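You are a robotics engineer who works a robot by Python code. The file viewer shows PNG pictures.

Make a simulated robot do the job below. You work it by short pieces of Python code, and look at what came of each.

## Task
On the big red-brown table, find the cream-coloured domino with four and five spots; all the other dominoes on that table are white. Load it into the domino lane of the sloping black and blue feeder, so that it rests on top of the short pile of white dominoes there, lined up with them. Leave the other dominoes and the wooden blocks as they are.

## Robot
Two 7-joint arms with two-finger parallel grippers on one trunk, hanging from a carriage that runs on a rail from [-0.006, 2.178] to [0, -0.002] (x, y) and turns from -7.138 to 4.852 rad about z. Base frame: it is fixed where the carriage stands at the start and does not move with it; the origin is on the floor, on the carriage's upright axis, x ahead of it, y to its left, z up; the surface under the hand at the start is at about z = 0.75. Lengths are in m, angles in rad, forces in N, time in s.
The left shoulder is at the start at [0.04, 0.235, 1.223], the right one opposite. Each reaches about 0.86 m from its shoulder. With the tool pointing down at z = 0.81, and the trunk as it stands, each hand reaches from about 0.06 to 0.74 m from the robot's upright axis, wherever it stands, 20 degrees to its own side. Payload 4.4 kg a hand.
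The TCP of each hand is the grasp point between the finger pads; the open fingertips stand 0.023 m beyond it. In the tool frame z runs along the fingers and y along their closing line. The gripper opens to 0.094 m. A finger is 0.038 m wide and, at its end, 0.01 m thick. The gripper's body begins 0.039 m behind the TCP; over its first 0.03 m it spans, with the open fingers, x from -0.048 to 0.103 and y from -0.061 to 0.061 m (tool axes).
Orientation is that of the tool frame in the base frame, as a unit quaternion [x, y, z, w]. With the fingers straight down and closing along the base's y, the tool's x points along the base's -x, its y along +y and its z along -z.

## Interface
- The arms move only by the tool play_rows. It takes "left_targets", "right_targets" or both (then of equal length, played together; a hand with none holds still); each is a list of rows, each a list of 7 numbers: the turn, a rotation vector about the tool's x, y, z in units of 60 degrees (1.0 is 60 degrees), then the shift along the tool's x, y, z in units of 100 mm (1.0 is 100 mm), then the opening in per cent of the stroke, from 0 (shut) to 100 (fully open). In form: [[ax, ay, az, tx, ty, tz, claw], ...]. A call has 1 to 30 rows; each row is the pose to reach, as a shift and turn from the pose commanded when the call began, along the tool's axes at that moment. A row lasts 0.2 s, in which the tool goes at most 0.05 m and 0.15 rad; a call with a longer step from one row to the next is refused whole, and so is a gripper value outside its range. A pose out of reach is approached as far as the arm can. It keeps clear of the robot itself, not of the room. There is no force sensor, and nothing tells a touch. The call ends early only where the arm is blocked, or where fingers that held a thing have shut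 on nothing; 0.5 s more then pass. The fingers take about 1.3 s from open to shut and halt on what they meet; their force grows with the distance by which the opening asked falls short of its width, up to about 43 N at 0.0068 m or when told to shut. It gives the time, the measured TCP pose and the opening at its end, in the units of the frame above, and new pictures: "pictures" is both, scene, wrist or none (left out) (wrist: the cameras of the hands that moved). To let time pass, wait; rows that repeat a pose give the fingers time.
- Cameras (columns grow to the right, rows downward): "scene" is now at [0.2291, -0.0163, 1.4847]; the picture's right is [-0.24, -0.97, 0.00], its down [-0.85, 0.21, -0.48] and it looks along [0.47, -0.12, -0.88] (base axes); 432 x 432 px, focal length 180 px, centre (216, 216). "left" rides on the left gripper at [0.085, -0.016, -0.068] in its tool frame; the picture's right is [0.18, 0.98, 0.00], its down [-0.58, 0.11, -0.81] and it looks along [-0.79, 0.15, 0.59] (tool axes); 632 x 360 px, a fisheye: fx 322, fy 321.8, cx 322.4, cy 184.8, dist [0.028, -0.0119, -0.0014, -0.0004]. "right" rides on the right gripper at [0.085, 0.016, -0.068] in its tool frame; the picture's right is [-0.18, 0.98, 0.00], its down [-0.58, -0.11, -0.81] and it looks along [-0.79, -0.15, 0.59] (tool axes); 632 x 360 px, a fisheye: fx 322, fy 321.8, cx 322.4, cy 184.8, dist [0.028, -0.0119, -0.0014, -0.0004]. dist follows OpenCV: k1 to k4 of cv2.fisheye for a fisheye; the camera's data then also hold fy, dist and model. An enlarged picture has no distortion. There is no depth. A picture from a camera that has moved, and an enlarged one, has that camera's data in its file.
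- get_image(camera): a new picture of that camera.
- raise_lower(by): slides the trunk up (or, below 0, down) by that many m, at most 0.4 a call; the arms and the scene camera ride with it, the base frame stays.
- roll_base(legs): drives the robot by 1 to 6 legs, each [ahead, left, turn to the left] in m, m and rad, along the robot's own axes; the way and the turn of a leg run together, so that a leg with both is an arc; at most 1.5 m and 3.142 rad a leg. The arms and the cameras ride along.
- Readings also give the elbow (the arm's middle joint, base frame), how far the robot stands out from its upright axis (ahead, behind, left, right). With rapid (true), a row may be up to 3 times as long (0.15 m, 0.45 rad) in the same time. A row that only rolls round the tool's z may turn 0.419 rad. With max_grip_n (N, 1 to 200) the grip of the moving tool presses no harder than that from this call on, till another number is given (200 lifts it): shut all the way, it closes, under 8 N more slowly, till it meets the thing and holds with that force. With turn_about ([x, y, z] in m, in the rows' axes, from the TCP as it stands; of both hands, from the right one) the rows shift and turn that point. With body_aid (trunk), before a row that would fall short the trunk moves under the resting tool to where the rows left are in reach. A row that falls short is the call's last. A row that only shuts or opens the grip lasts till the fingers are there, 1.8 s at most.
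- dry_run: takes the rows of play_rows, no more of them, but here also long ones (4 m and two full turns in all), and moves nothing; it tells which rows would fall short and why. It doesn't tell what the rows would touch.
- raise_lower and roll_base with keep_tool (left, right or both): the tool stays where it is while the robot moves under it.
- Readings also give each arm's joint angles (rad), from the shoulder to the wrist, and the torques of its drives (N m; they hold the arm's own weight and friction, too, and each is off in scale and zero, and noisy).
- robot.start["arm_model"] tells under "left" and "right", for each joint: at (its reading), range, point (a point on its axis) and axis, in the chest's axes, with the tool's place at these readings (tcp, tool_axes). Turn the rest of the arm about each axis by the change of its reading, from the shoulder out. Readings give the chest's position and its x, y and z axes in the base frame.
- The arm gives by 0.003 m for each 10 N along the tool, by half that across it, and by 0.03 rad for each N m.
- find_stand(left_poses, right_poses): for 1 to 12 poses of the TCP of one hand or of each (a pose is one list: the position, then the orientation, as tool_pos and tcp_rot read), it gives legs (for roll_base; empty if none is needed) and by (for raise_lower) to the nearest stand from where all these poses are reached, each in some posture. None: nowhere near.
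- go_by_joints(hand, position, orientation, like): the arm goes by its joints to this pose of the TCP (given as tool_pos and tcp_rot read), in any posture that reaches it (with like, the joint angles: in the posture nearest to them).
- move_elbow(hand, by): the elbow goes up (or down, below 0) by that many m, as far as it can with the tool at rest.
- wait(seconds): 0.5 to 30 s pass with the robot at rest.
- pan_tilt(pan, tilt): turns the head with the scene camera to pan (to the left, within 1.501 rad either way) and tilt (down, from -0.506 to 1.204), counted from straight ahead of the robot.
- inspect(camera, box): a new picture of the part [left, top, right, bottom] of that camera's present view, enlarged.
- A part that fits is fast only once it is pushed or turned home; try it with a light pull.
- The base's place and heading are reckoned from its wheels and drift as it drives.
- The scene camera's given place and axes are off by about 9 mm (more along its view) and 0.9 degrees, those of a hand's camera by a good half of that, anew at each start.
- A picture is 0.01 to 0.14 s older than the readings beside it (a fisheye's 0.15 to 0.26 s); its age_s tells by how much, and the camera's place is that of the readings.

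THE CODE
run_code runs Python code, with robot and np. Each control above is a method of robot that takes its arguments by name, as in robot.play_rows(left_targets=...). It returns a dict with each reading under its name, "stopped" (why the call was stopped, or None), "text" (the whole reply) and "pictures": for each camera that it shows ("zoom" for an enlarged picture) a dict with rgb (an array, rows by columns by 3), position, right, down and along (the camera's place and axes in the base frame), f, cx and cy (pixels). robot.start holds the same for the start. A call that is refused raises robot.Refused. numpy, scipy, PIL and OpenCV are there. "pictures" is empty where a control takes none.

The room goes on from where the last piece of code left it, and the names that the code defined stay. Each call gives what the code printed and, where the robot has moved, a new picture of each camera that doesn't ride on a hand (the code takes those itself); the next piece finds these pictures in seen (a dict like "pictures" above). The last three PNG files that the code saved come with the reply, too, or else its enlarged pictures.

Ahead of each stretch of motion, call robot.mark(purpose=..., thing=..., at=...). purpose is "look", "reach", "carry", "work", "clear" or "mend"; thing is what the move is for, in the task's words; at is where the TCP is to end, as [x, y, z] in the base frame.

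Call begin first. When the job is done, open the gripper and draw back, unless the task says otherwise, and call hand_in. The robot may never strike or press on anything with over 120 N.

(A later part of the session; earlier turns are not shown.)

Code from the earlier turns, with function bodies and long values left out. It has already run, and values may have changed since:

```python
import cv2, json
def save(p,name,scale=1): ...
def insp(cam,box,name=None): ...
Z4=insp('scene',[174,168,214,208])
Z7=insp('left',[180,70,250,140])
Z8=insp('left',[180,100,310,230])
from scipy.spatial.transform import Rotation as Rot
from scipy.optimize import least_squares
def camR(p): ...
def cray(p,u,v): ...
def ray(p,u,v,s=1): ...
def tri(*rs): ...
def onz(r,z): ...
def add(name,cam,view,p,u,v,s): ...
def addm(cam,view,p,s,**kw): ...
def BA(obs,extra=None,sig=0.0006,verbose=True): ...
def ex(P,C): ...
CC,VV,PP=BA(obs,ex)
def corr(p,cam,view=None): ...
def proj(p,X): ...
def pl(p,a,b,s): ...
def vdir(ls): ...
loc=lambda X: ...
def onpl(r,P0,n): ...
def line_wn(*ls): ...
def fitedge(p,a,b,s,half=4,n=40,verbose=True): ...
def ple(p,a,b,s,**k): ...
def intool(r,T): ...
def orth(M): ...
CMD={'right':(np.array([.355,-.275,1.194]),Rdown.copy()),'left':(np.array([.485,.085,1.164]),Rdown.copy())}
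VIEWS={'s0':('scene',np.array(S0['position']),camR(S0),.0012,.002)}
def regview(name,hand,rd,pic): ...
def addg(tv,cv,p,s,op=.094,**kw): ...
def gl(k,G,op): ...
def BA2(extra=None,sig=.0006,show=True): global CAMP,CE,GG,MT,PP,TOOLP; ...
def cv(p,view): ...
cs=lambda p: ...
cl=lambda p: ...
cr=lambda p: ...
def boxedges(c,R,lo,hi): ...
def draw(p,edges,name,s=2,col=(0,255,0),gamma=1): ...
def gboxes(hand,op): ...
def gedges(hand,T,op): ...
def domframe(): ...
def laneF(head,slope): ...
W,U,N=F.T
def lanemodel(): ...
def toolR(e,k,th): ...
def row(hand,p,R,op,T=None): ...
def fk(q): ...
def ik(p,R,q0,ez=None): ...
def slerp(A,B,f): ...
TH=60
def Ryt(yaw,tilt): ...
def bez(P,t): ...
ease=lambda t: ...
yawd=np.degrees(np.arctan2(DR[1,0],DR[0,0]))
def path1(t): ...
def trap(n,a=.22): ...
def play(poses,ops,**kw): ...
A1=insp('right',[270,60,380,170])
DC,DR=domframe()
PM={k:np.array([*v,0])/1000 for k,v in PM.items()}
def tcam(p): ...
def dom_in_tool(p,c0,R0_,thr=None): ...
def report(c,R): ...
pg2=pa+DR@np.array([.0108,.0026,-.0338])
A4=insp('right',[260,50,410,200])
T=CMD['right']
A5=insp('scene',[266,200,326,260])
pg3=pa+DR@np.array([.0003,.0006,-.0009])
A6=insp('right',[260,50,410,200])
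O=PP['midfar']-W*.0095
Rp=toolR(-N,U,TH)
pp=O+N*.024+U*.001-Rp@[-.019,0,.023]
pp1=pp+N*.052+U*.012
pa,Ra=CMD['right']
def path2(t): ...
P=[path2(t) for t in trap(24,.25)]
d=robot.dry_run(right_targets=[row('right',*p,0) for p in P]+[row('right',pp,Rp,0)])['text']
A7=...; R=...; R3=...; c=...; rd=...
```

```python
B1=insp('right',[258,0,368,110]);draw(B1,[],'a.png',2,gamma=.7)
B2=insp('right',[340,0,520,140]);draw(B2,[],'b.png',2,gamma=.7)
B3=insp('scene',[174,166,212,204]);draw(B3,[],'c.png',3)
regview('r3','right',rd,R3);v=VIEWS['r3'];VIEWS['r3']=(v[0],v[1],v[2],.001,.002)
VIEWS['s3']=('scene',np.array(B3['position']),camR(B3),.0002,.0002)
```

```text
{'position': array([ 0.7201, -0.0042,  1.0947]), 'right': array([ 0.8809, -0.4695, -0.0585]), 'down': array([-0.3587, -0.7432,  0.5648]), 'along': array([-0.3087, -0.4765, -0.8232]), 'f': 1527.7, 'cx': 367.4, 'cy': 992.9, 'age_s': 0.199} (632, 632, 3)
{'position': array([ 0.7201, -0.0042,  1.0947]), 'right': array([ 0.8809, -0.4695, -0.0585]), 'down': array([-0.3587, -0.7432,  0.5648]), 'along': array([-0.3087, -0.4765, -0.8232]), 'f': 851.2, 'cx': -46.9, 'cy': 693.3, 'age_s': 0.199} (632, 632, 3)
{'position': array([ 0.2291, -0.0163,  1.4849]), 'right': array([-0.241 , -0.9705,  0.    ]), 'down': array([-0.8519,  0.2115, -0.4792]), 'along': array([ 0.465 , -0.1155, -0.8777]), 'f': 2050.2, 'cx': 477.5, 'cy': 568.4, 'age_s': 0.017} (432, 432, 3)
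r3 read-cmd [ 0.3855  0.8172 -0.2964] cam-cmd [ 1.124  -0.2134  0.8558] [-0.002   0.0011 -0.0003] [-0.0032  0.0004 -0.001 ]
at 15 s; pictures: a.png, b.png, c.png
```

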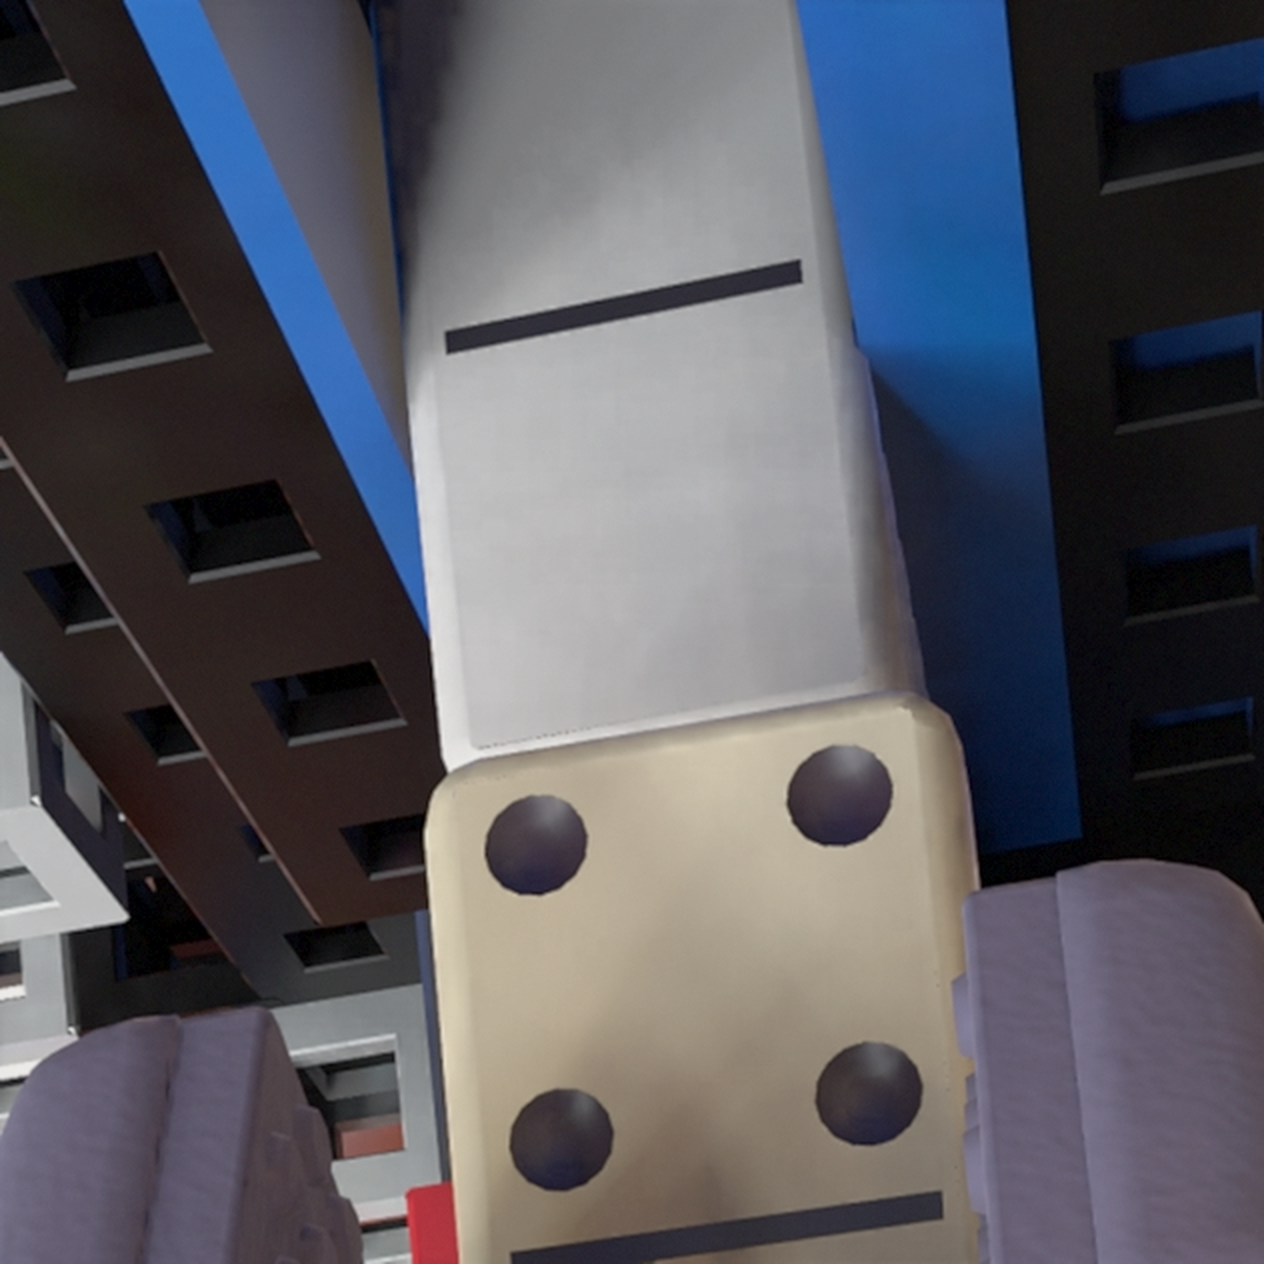

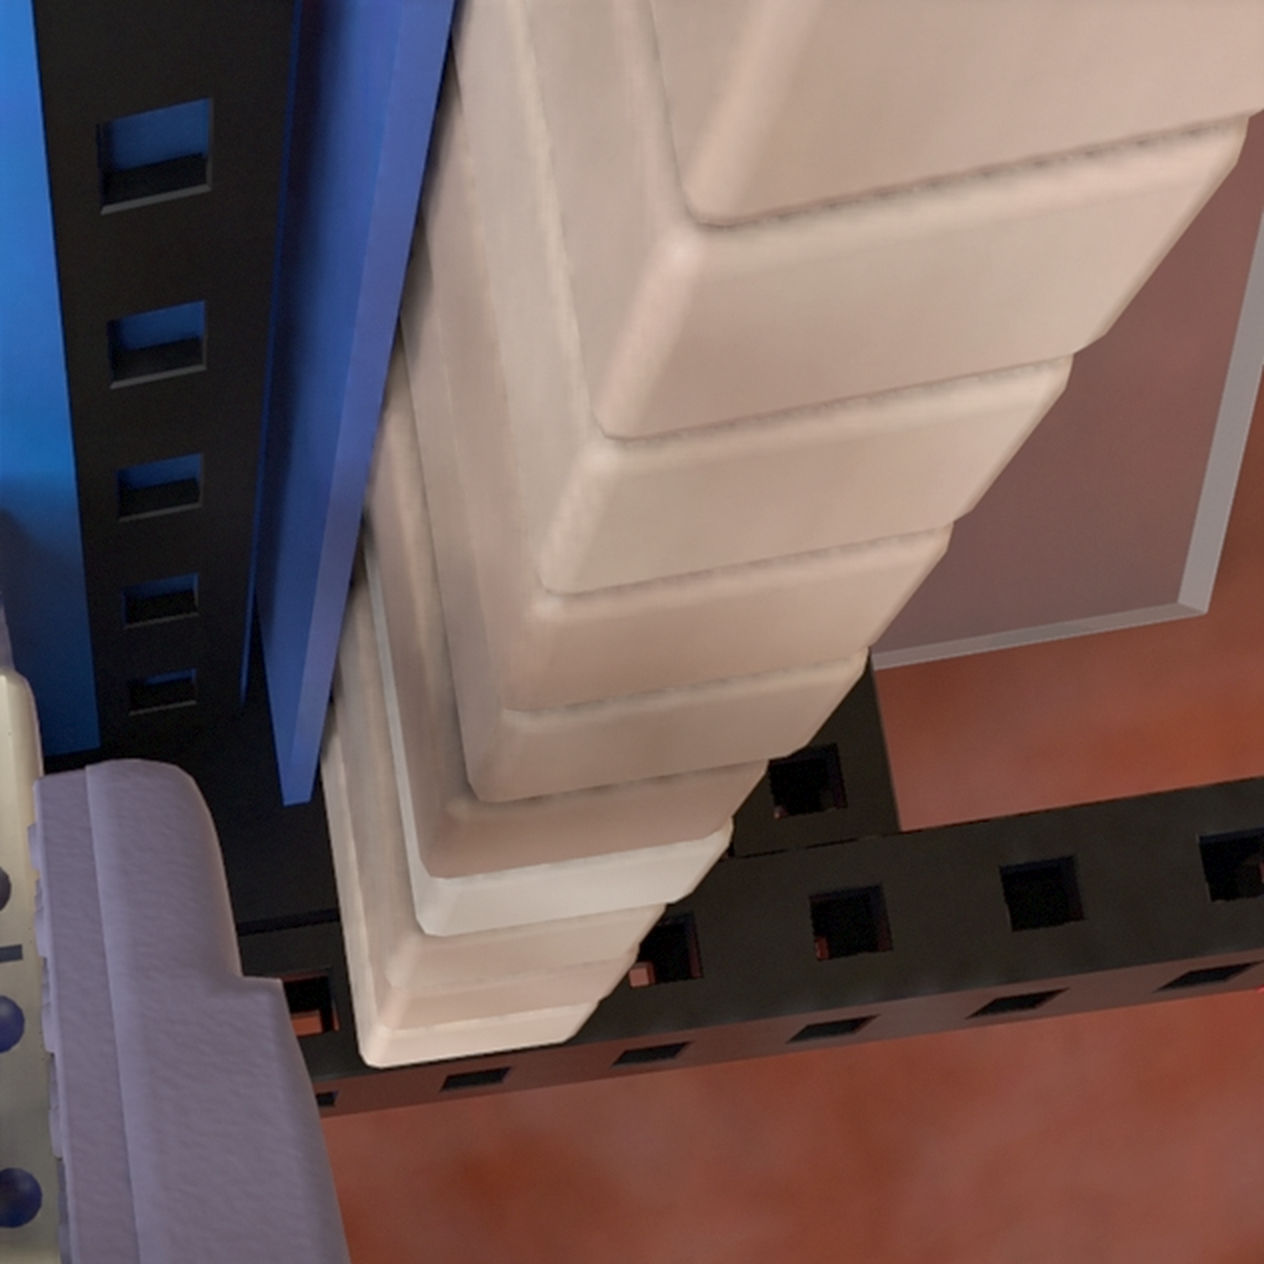

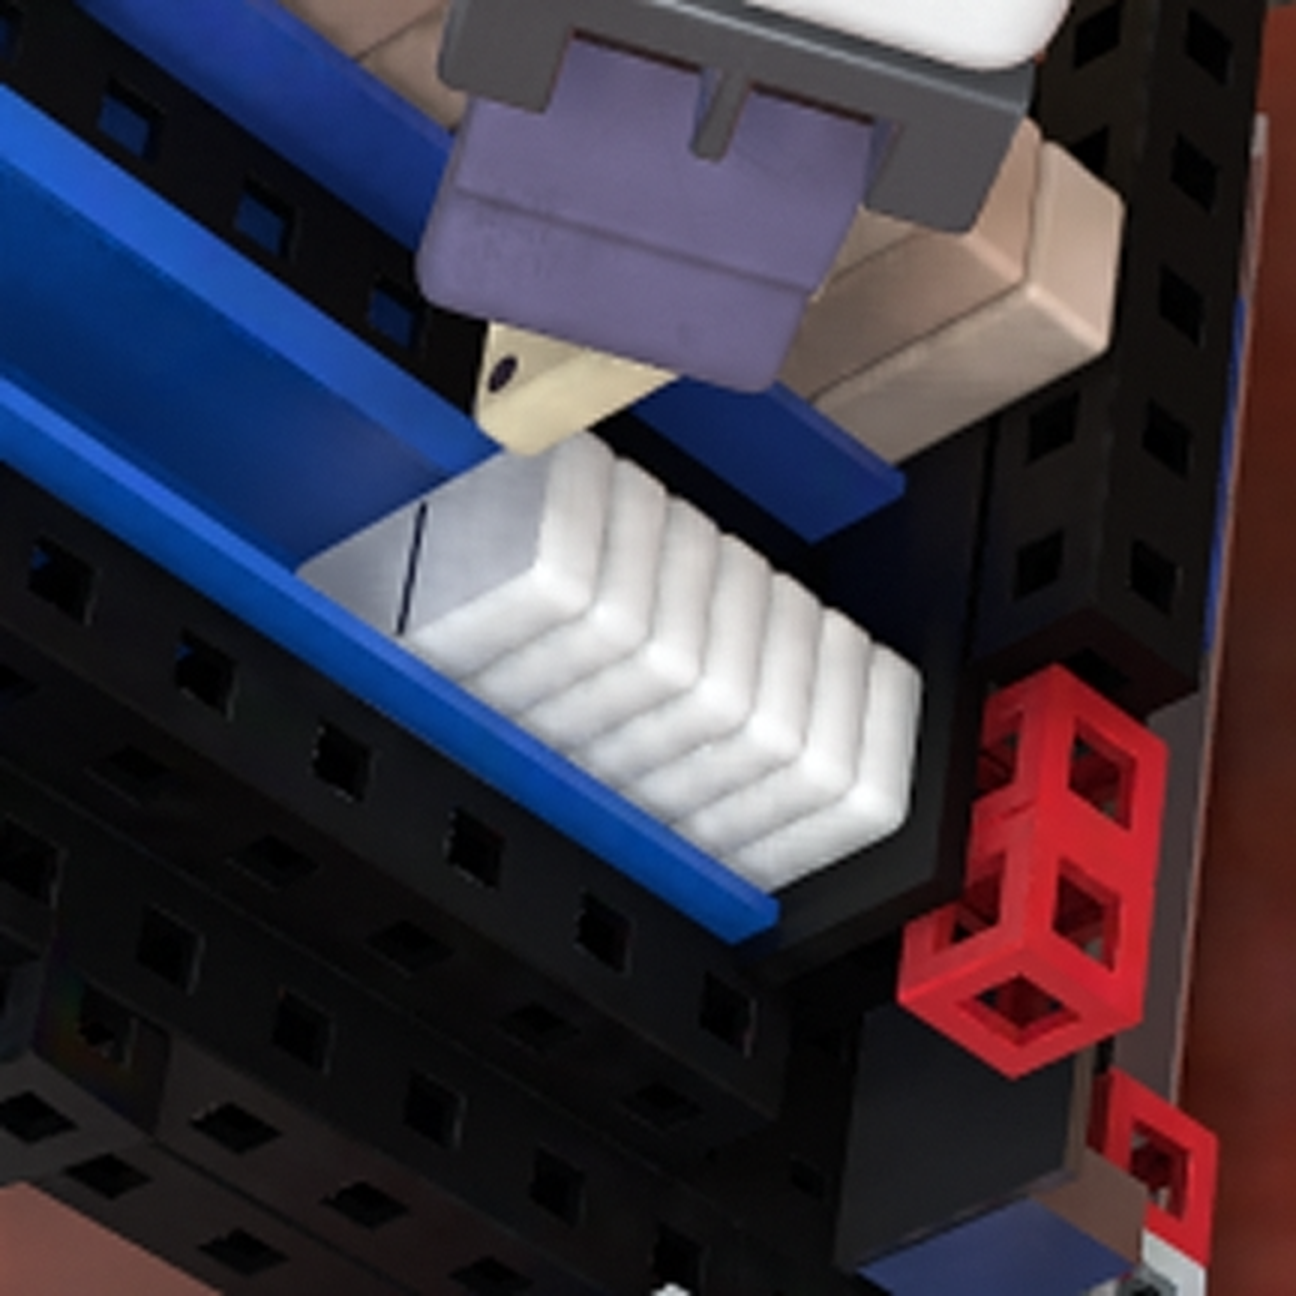

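```python
addm('right','r3',B1,2,midfar=(801,271),midnear=(446,342));addm('scene','s3',B3,3,midfar=(424,503),midnear=(400,634))
addm('right','r3',B2,2,wwall=(284,805));addm('scene','s0',Z4,2,wwall=(572,268))
addm('right','r3',R3,2,redend=(1115,198))
for k,v in dom_in_tool(A4,np.array([-.0048,-.0007,.0344]),R)[2].items(): add(k,'right','r2',A4,*v,1)
v=VIEWS['r2'];VIEWS['r2']=(v[0],v[1],v[2],.001,.002)
# held domino pip as tool landmark
_gl=gl
def gl(k,G,op,_f=_gl): return c+R@PM['d4b'] if k=='pip' else _f(k,G,op)
addg('r3','s3',B3,3,pip=(503,374));addg('r3','s3',B3,3,pip=(503,374));addg('r3','s3',B3,3,pip=(503,374))
q1=tcam(B1);la=onpl(ray(tcam(A6),254.5,415.5,1.5),c,R[:,2]);lb=onpl(ray(tcam(A6),521,377.5,1.5),c,R[:,2]);LL=np.linalg.norm(la-lb);print('line len',LL)
ex2=lambda P,C:ex(P,C)+[(np.linalg.norm(P['midfar']-P['midnear'])-LL)/.0001]
BA2(ex2,show=False);print(CE,{k:PP[k] for k in ('midfar','midnear','wwall','d5c')},np.linalg.norm(PP['midfar']-PP['midnear']))
c,R,fd=dom_in_tool(A7,c,R);report(c,R)
O=(PP['midfar']+PP['midnear'])/2
T=TOOLP['r3'];print('tool-cmd',(T[0]-CMD['right'][0])*1000,Rot.from_matrix(CMD['right'][1].T@T[1]).as_rotvec())
b1=cv(B1,'r3');b2=cv(B2,'r3');q=dict(verbose=False)
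e_nin=ple(b1,(200,0),(408,460),2);e_nb=ple(b1,(128,0),(425,630),2);e_fo=ple(b1,(1005,0),(1081,835),2);e_w=ple(b2,(455,0),(312,800),2);e_fi=ple(b1,(797,0),(853,320),2)
ls=[ple(cs(Z4),(465,556),(0,240),2,**q),ple(cs(Z4),(572,260),(232,0),2,**q),ple(cs(Z4),(515,300),(108,0),2,**q),ple(cl(Z7),(371,160),(890,948),1.5,**q),ple(cl(Z8),(243,187),(650,822),1.5,**q),ple(cl(Z8),(190,315),(497,805),1.5,**q),e_nin,e_nb,e_fo,e_w]
U2=vdir(ls);U2*=np.sign(U2[2]);sl,hd=np.degrees(np.arcsin(U2[2])),np.degrees(np.arctan2(U2[1],U2[0])); print('slope',sl,'head',hd)
F=laneF(hd,sl);W,U,N=F.T
print('line ends',loc(PP['midfar']),loc(onpl(ray(b1,801,271,2),O,U)),loc(onpl(ray(b1,446,342,2),O,U)))
print('near in',line_wn(e_nin,ple(cs(Z4),(493,527),(283,385),2,**q),ple(cl(Z7),(308,183),(635,675),1.5,**q)))
print('far out',line_wn(e_fo,ls[4]),'far in',line_wn(e_fi,ple(cl(Z8),(272,183),(690,825),1.5)))
print('wood wall',line_wn(e_w,ls[1]),'wood top near',line_wn(pl(b2,(690,205),(362,1060),2),ple(cs(Z4),(700,178),(545,55),2,**q)),'wood top far',line_wn(pl(b2,(1245,150),(575,1040),2),pl(cs(Z4),(711,88),(610,3),2)))
print('held centre',loc(T[0]+T[1]@c),'axes',F.T@T[1]@R)
```

```text
9 pips rms 0.07
line len 0.019057602574147674
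[[ 0.     -0.001   0.0048 -0.0099  0.0067  0.0013]
 [ 0.004   0.0047 -0.0076  0.0069  0.0013 -0.0058]
 [ 0.0003  0.0031 -0.0003 -0.0063  0.0064  0.0021]] {'midfar': array([ 0.7056, -0.0189,  0.9158]), 'midnear': array([ 0.6874, -0.0131,  0.9156]), 'wwall': array([ 0.7216, -0.0765,  0.8814]), 'd5c': array([ 0.4673, -0.3821,  0.7577])} 0.019028376741040336
7 pips rms 0.18
dom centre in tool [-3.6004  0.1269 33.5002] rot vs nominal deg [ 0.1181  0.3215 -0.2823]
pad corner in domino frame [-16.748    0.0276  -8.1806]
tool-cmd [ 0.7991 -0.0382  0.1028] [-0.0028  0.0003 -0.0005]
edge [198.4285   0.7106] [404.4892 461.5875] mad 0.03
edge [124.2549   1.7656] [425.4892 629.7694] mad 0.03
edge [1005.    0.] [1081.  835.] mad 0.1
edge [454.3941  -0.1083] [309.7216 799.5927] mad 0.09
edge [795.4338   0.2741] [854.4084 319.7535] mad 0.04
res [-0.0003, -0.0004, -0.0005, -0.0, 0.0002, 0.0004, -0.0003, -0.0005, -0.0009, 0.0007]
slope 49.65274955446371 head 72.22527537569948
line ends [9.5137 0.0858 0.0523] [ 9.4698 -0.     -0.0091] [-9.4677  0.      0.0084]
near in [-13.4153   2.5593]
edge [269.4639 184.6512] [686.8048 827.0804] mad 0.05
far out [21.0126  4.1796] far in [11.9776  4.075 ]
wood wall [45.4841 15.6054] wood top near [46.749  50.3493] wood top far [72.4635 48.8667]
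held centre [ 2.8442 20.2503 57.8918] axes [[ 0.0101 -0.9999  0.0028]
 [-0.008   0.0027  1.    ]
 [-0.9999 -0.0101 -0.008 ]]
at 15 s; pictures: none, as the robot has not moved
```

```python
Rdes=np.stack([-N,-W,U],1)
pa,Ra=CMD['right'];dR=Rdes@(T[1]@R).T;Rc=orth(dR@Ra);Ract=Rdes@R.T;off=T[0]-pa
def cmdfor(w,u,n): return O+F@np.array([w,u,n])/1000-Ract@c-off
pm=cmdfor(-.65,11,31.5);pf=cmdfor(-.65,9.3,7.8)
robot.mark(purpose='carry',thing='cream-coloured domino, into the domino lane on top of the pile',at=pf.tolist())
rd=play([(bez([pa,cmdfor(-.65,12,45),pm],t),slerp(Ra,Rc,min(1,1.5*t))) for t in trap(7,.4)],0)
C1=insp('right',[255,20,395,170]);draw(C1,[],'a.png',2,gamma=.7)
C2=insp('scene',[174,166,212,204]);draw(C2,[],'b.png',3)
C3=insp('left',[180,80,250,150]);draw(C3,[],'c.png',1.5)
c2,R2,fd=dom_in_tool(C1,c,R);report(c2,R2)
regview('r4','right',rd,C1)
```

```text
t: 16.5
left_tool_pos: [0.4868, 0.085, 1.1637]
left_tcp_rot: [-0.001, 1.0, 0.0, 0.0]
left_grip_width: 0.0939
left_joint angles: [1.463, 0.443, -1.134, 1.822, 1.571, -1.972, 1.358]
left_joint torques: [20.77, -0.37, 7.28, -2.88, -0.11, 0.08, 0.05]
left_elbow: [0.3926, 0.3715, 1.2031]
right_tool_pos: [0.6859, -0.0411, 0.9768]
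right_tcp_rot: [0.795, 0.582, 0.138, -0.103]
right_grip_width: 0.0237
right_joint angles: [1.414, 0.218, -1.548, 0.939, -1.497, 1.178, -0.586]
right_joint torques: [27.18, 0.03, 7.13, 0.12, 0.05, -0.29, -0.06]
right_elbow: [0.4094, -0.286, 1.1659]
right joints allow a turn about the tool's z of: [3.665, -2.269]
trunk travel left (down, up): [-0.44, 0.33]
robot x, y, heading: [-0.0012, 0.0009, 0.0]
stands out: [0.743, 0.094, 0.443, 0.356]
chest position: [0.0005, 0.0013, 1.2235]
chest axes: [[1.0, 0.0, 0.0], [0.0, 1.0, 0.0], [0.0, 0.0, 1.0]]
head pan, tilt: [-0.243, 1.072]
{'position': array([0.7198, 0.0091, 1.0717]), 'right': array([ 0.8857, -0.4596, -0.0652]), 'down': array([-0.3486, -0.7512,  0.5606]), 'along': array([-0.3066, -0.4738, -0.8255]), 'f': 1211.1, 'cx': 304.4, 'cy': 687.6, 'age_s': 0.179} (632, 632, 3)
{'position': array([ 0.2291, -0.0163,  1.4849]), 'right': array([-0.241 , -0.9705,  0.    ]), 'down': array([-0.8518,  0.2115, -0.4792]), 'along': array([ 0.4651, -0.1155, -0.8777]), 'f': 2050.2, 'cx': 477.5, 'cy': 568.4, 'age_s': 0.03} (432, 432, 3)
{'position': array([0.3973, 0.0671, 1.2315]), 'right': array([-0.1856,  0.9826,  0.0013]), 'down': array([0.5808, 0.1086, 0.8068]), 'along': array([ 0.7926,  0.1505, -0.5909]), 'f': 2357.6, 'cx': 1161.7, 'cy': 869.9, 'age_s': 0.175} (632, 632, 3)
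6 pips rms 0.21
dom centre in tool [-3.7171  0.0882 33.6429] rot vs nominal deg [ 0.5984  0.5959 -0.1985]
pad corner in domino frame [-16.7753  -0.0537  -8.089 ]
r4 read-cmd [-1.5279 -1.5825 -0.297 ] cam-cmd [-0.0981 -0.7831  1.8115] [-0.0018 -0.0023  0.0012] [-0.0015 -0.0018 -0.0018]
at 17 s; pictures: scene, a.png, b.png, c.png
```

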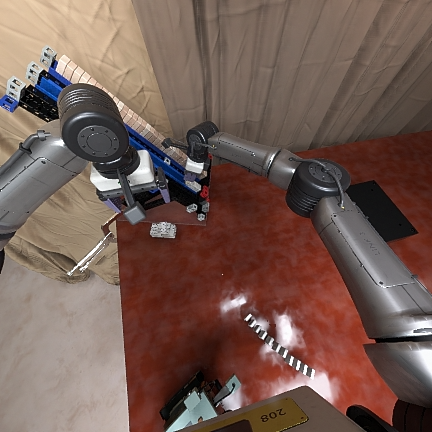

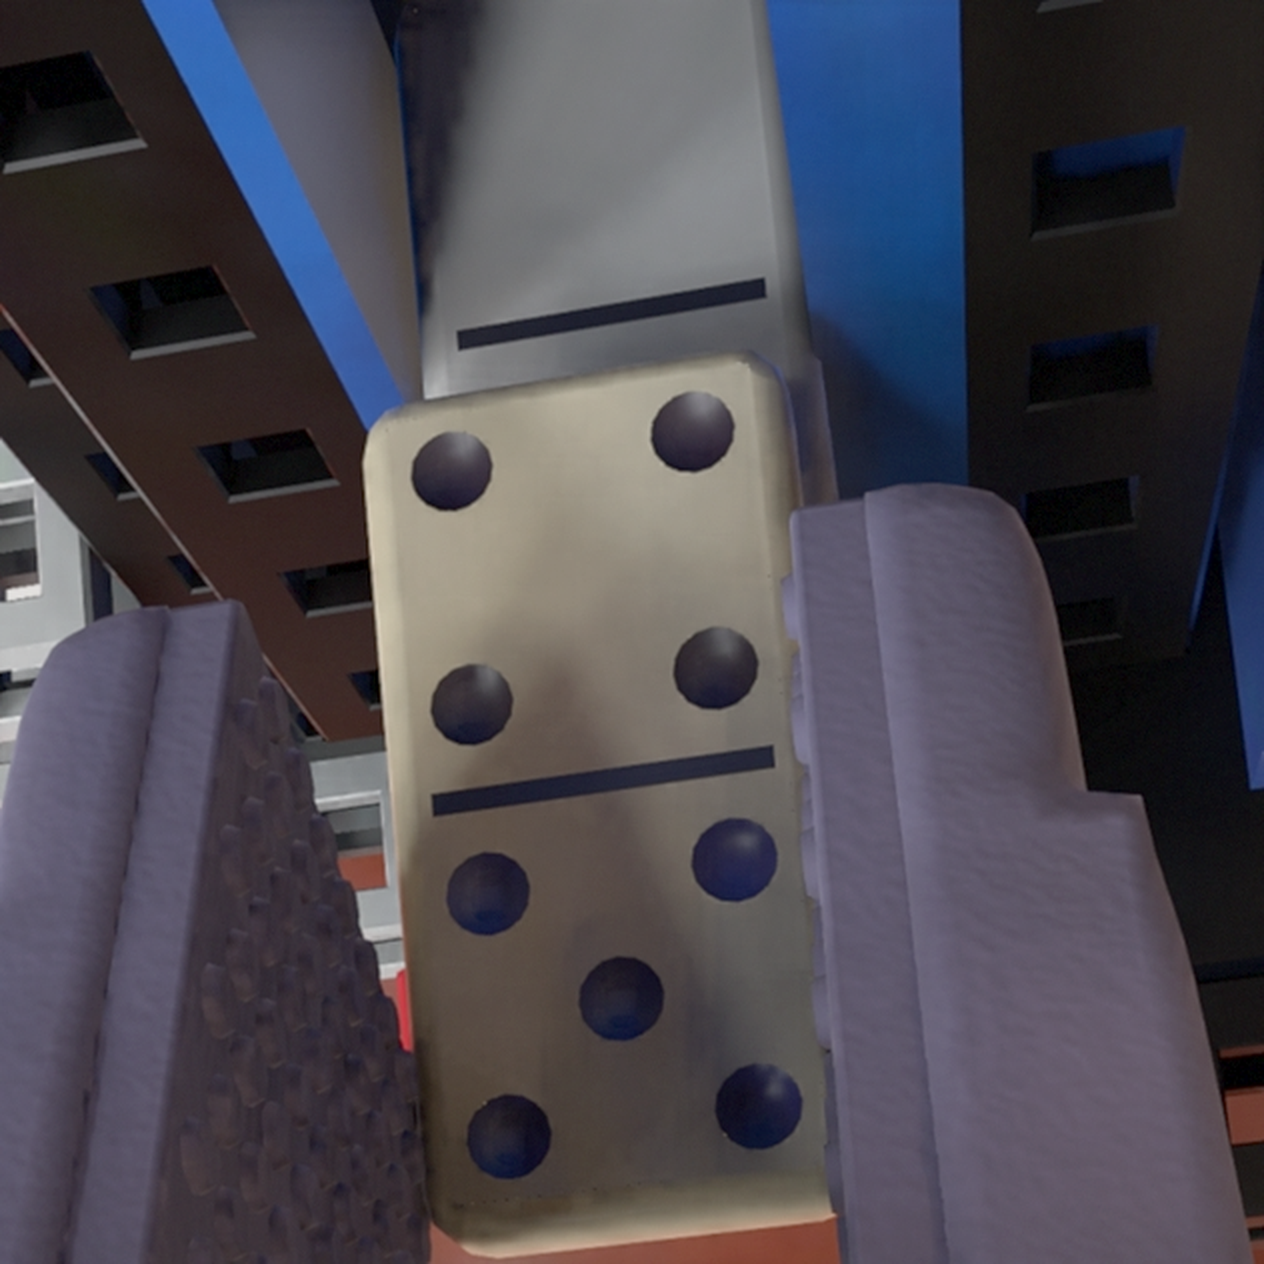

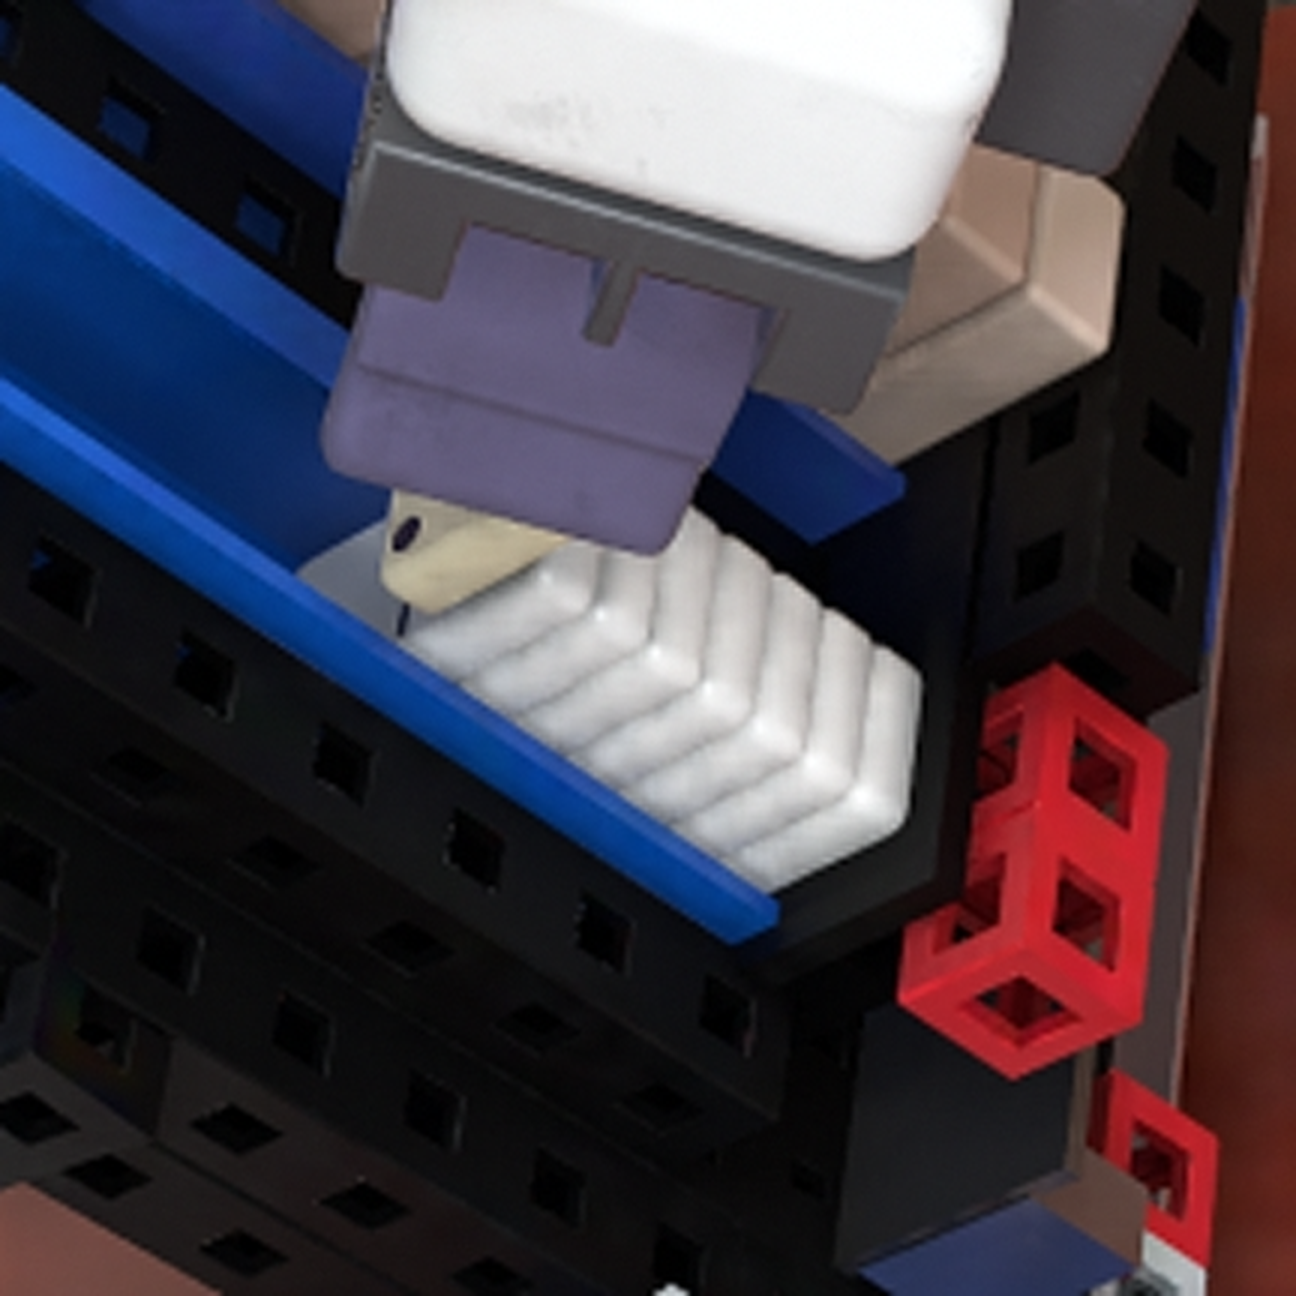

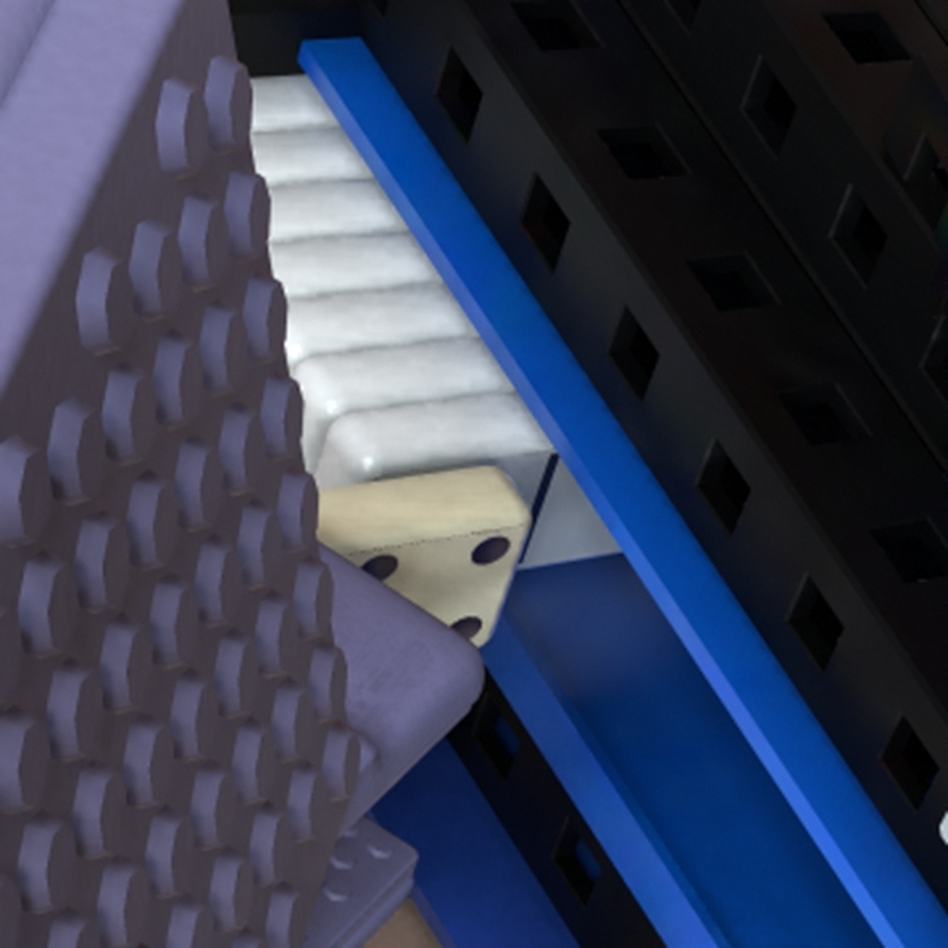

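```python
X,e=tri(ray(cv(C2,'s3'),406,534,3),ray(cl(C3),491,550,1.5));print('pip',loc(X),e)
print('line near',loc(tri(ray(cv(C2,'s3'),400,634,3),ray(cl(C3),555,455,1.5))[0]),'far',loc(tri(ray(cv(B3,'s3'),424,503,3),ray(cl(C3),519,563,1.5))[0]))
_,pv,Rv,_,_=VIEWS['r4']
def camat(p,Tt):
    q=dict(p);q['position']=Tt[0]+Tt[1]@MT['right'][0];q['right'],q['down'],q['along']=(Tt[1]@MT['right'][1]).T;return q
ed_n=fitedge(C1,(213,0),(405,400),2);ed_fo=fitedge(C1,(961,0),(967,480),2);ed_fi=fitedge(C1,(766,0),(803,280),2)
def f(x):
    Tt=(pv+x[:3],Rv@Rot.from_rotvec(x[3:]).as_matrix());q=camat(C1,Tt);pip=Tt[0]+Tt[1]@(c+R@PM['d4b'])
    return np.concatenate([(proj(q,O+W*.00947)[0]-np.array([765,287.5])/2)/.3,(proj(q,O-W*.00947)[0]-np.array([457.5,340.5])/2)/.3,(proj(cv(C2,'s3'),pip)[0]-np.array([406,534])/3)/.7,(proj(cl(C3),pip)[0]-np.array([491,550])/1.5)/1.5,x[:3]/.002,x[3:]/.002,[pl(q,*ed_n,2)[1]@U/.001,pl(q,*ed_fo,2)[1]@U/.001]])
s=least_squares(f,np.zeros(6),x_scale=.001);print(s.fun.round(1));T4=(pv+s.x[:3],Rv@Rot.from_rotvec(s.x[3:]).as_matrix())
hc=loc(T4[0]+T4[1]@c);print('held centre',hc,'tip',loc(T4[0]+T4[1]@(c+R@[.024,0,-.004])),'\n',F.T@T4[1]@R,'tool-cmd',(T4[0]-CMD['right'][0])@F*1000)
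q4=camat(C1,T4)
for n in (2,3,4): print(n,[loc(onpl(ray(q4,*e[1],2),O+N*n/1000,N))[0].round(2) for e in (ed_n,ed_fi,ed_fo)])
print('near',line_wn(pl(q4,*ed_n,2),e_nin,ple(cl(C3),(300,62),(625,552),1.5)),'far out',line_wn(pl(q4,*ed_fo,2),ple(cl(C3),(485,665),(668,948),1.5)),'far in',line_wn(pl(q4,*ed_fi,2),ple(cl(C3),(570,710),(725,948),1.5)))
print('held width',[((onpl(ray(tcam(C1),*e,2),c-R[:,2]*.002,R[:,2])-c)@R*1000).round(2) for e in ((364,470),(796,470))])
```

```text
pip [-10.4957  12.6334  15.5049] [np.float64(0.1), np.float64(0.1)]
line near [-10.0063   0.5484   0.7019] far [10.3371 -0.5673 -0.6444]
edge [211.7124   0.6181] [403.5925 400.6756] mad 0.05
edge [959.3815   0.0202] [967.9921 479.9876] mad 0.04
edge [765.8072   0.0255] [804.3485 279.8218] mad 0.05
[-0.4  0.5  0.6 -0.3  2.1 -0.9  0.2 -0.7 -0.1 -0.1  0.5 -0.3 -0.   0.5  0.3 -0.3]
held centre [-1.7589 11.0959 33.1979] tip [-1.7654  7.0446  9.2065] 
 [[-0.     -1.      0.0014]
 [-0.0021  0.0014  1.    ]
 [-1.      0.     -0.0021]] tool-cmd [-0.3074  0.3671  1.564 ]
2 [np.float64(-13.62), np.float64(11.93), np.float64(21.23)]
3 [np.float64(-13.26), np.float64(11.96), np.float64(21.14)]
4 [np.float64(-12.91), np.float64(11.99), np.float64(21.05)]
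edge [298.9351  62.7063] [623.7813 552.8083] mad 0.06
edge [484.8339 665.1074] [667.7073 948.1893] mad 0.05
edge [565.642  712.8382] [720.439  950.9704] mad 0.06
near [-13.3782   2.6847] far out [21.0121  4.3473] far in [12.0025  4.2925]
held width [array([21.12, 12.25, -2.  ]), array([ 17.02, -12.23,  -2.  ])]
at 17 s; pictures: none, as the robot has not moved
```

```python
def mid_ends(p,q):
    # sub-pixel ends of the pile's centre line
    out=[]
    for sg in (1,-1):
        a,b=proj(q,np.array([O+W*sg*.00947-N*.0004,O+W*sg*.00947+N*.0004]));out.append(np.mean(fitedge(p,a,b,1,half=8,n=6,verbose=False),0))
    return out
pa,Ra=CMD['right'];dl=np.array([1.05,-.8,-5.0])/1000
rd=play([(pa+F@(dl*k),Ra) for k in ([.6,.4,.3],[1,.8,.7],[1,1,1])],0)
C4=insp('right',[255,20,395,170]);draw(C4,[],'a.png',2,gamma=.7)
C5=insp('scene',[174,166,212,204]);draw(C5,[],'b.png',3)
C6=insp('left',[180,80,250,150]);draw(C6,[],'c.png',1.5)
q5=camat(C4,(T4[0]+F@dl,T4[1]))
for w,n in ((-13.38,2.68),(12,4.3),(21.01,4.35)):
    a,b=proj(q5,np.array([O+F@[w/1000,.045,n/1000],O+F@[w/1000,.015,n/1000]]));e=fitedge(C4,a,b,1,half=9)
    print(w,[loc(onpl(ray(q5,*k),O+N*n/1000,N)).round(2) for k in e])
```

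```text
t: 18.0
left_tool_pos: [0.4868, 0.0851, 1.1637]
left_tcp_rot: [-0.001, 1.0, 0.0, 0.0]
left_grip_width: 0.0939
left_joint angles: [1.463, 0.443, -1.134, 1.822, 1.571, -1.972, 1.358]
left_joint torques: [21.03, 0.05, 7.3, -2.81, -0.12, 0.08, 0.05]
left_elbow: [0.3926, 0.3715, 1.2031]
right_tool_pos: [0.6883, -0.0369, 0.9726]
right_tcp_rot: [0.794, 0.583, 0.138, -0.103]
right_grip_width: 0.0237
right_joint angles: [1.407, 0.199, -1.546, 0.908, -1.496, 1.176, -0.602]
right_joint torques: [27.32, 0.21, 6.88, -0.22, 0.0, -0.16, -0.02]
right_elbow: [0.4068, -0.2769, 1.1649]
right joints allow a turn about the tool's z of: [3.665, -2.269]
trunk travel left (down, up): [-0.44, 0.33]
robot x, y, heading: [-0.0012, 0.001, 0.0]
stands out: [0.745, 0.094, 0.443, 0.349]
chest position: [0.0005, 0.0013, 1.2235]
chest axes: [[1.0, 0.0, 0.0], [0.0, 1.0, 0.0], [0.0, 0.0, 1.0]]
head pan, tilt: [-0.243, 1.072]
{'position': array([0.7219, 0.0128, 1.0667]), 'right': array([ 0.8863, -0.4587, -0.0645]), 'down': array([-0.348 , -0.7511,  0.561 ]), 'along': array([-0.3057, -0.4747, -0.8253]), 'f': 1211.1, 'cx': 304.4, 'cy': 687.6, 'age_s': 0.192} (632, 632, 3)
{'position': array([ 0.2291, -0.0163,  1.4849]), 'right': array([-0.241 , -0.9705,  0.    ]), 'down': array([-0.8518,  0.2115, -0.4792]), 'along': array([ 0.4651, -0.1155, -0.8777]), 'f': 2050.2, 'cx': 477.5, 'cy': 568.4, 'age_s': 0.043} (432, 432, 3)
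{'position': array([0.3973, 0.0671, 1.2315]), 'right': array([-0.1856,  0.9826,  0.0012]), 'down': array([0.5809, 0.1086, 0.8067]), 'along': array([ 0.7925,  0.1504, -0.591 ]), 'f': 2357.6, 'cx': 1161.7, 'cy': 869.9, 'age_s': 0.188} (632, 632, 3)
edge [56.2514 -9.3293] [151.6626 173.1879] mad 0.0
-13.38 [array([-14.2 ,  44.7 ,   2.68]), array([-14.44,  14.46,   2.68])]
edge [353.5388 -52.4251] [385.3481 144.4411] mad 0.07
12 [array([11.4 , 45.03,  4.3 ]), array([11.37, 15.02,  4.3 ])]
edge [467.2781 -74.3758] [472.24   129.5506] mad 0.25
21.01 [array([20.71, 45.07,  4.35]), array([20.59, 15.11,  4.35])]
at 18 s; pictures: scene, a.png, b.png, c.png
```

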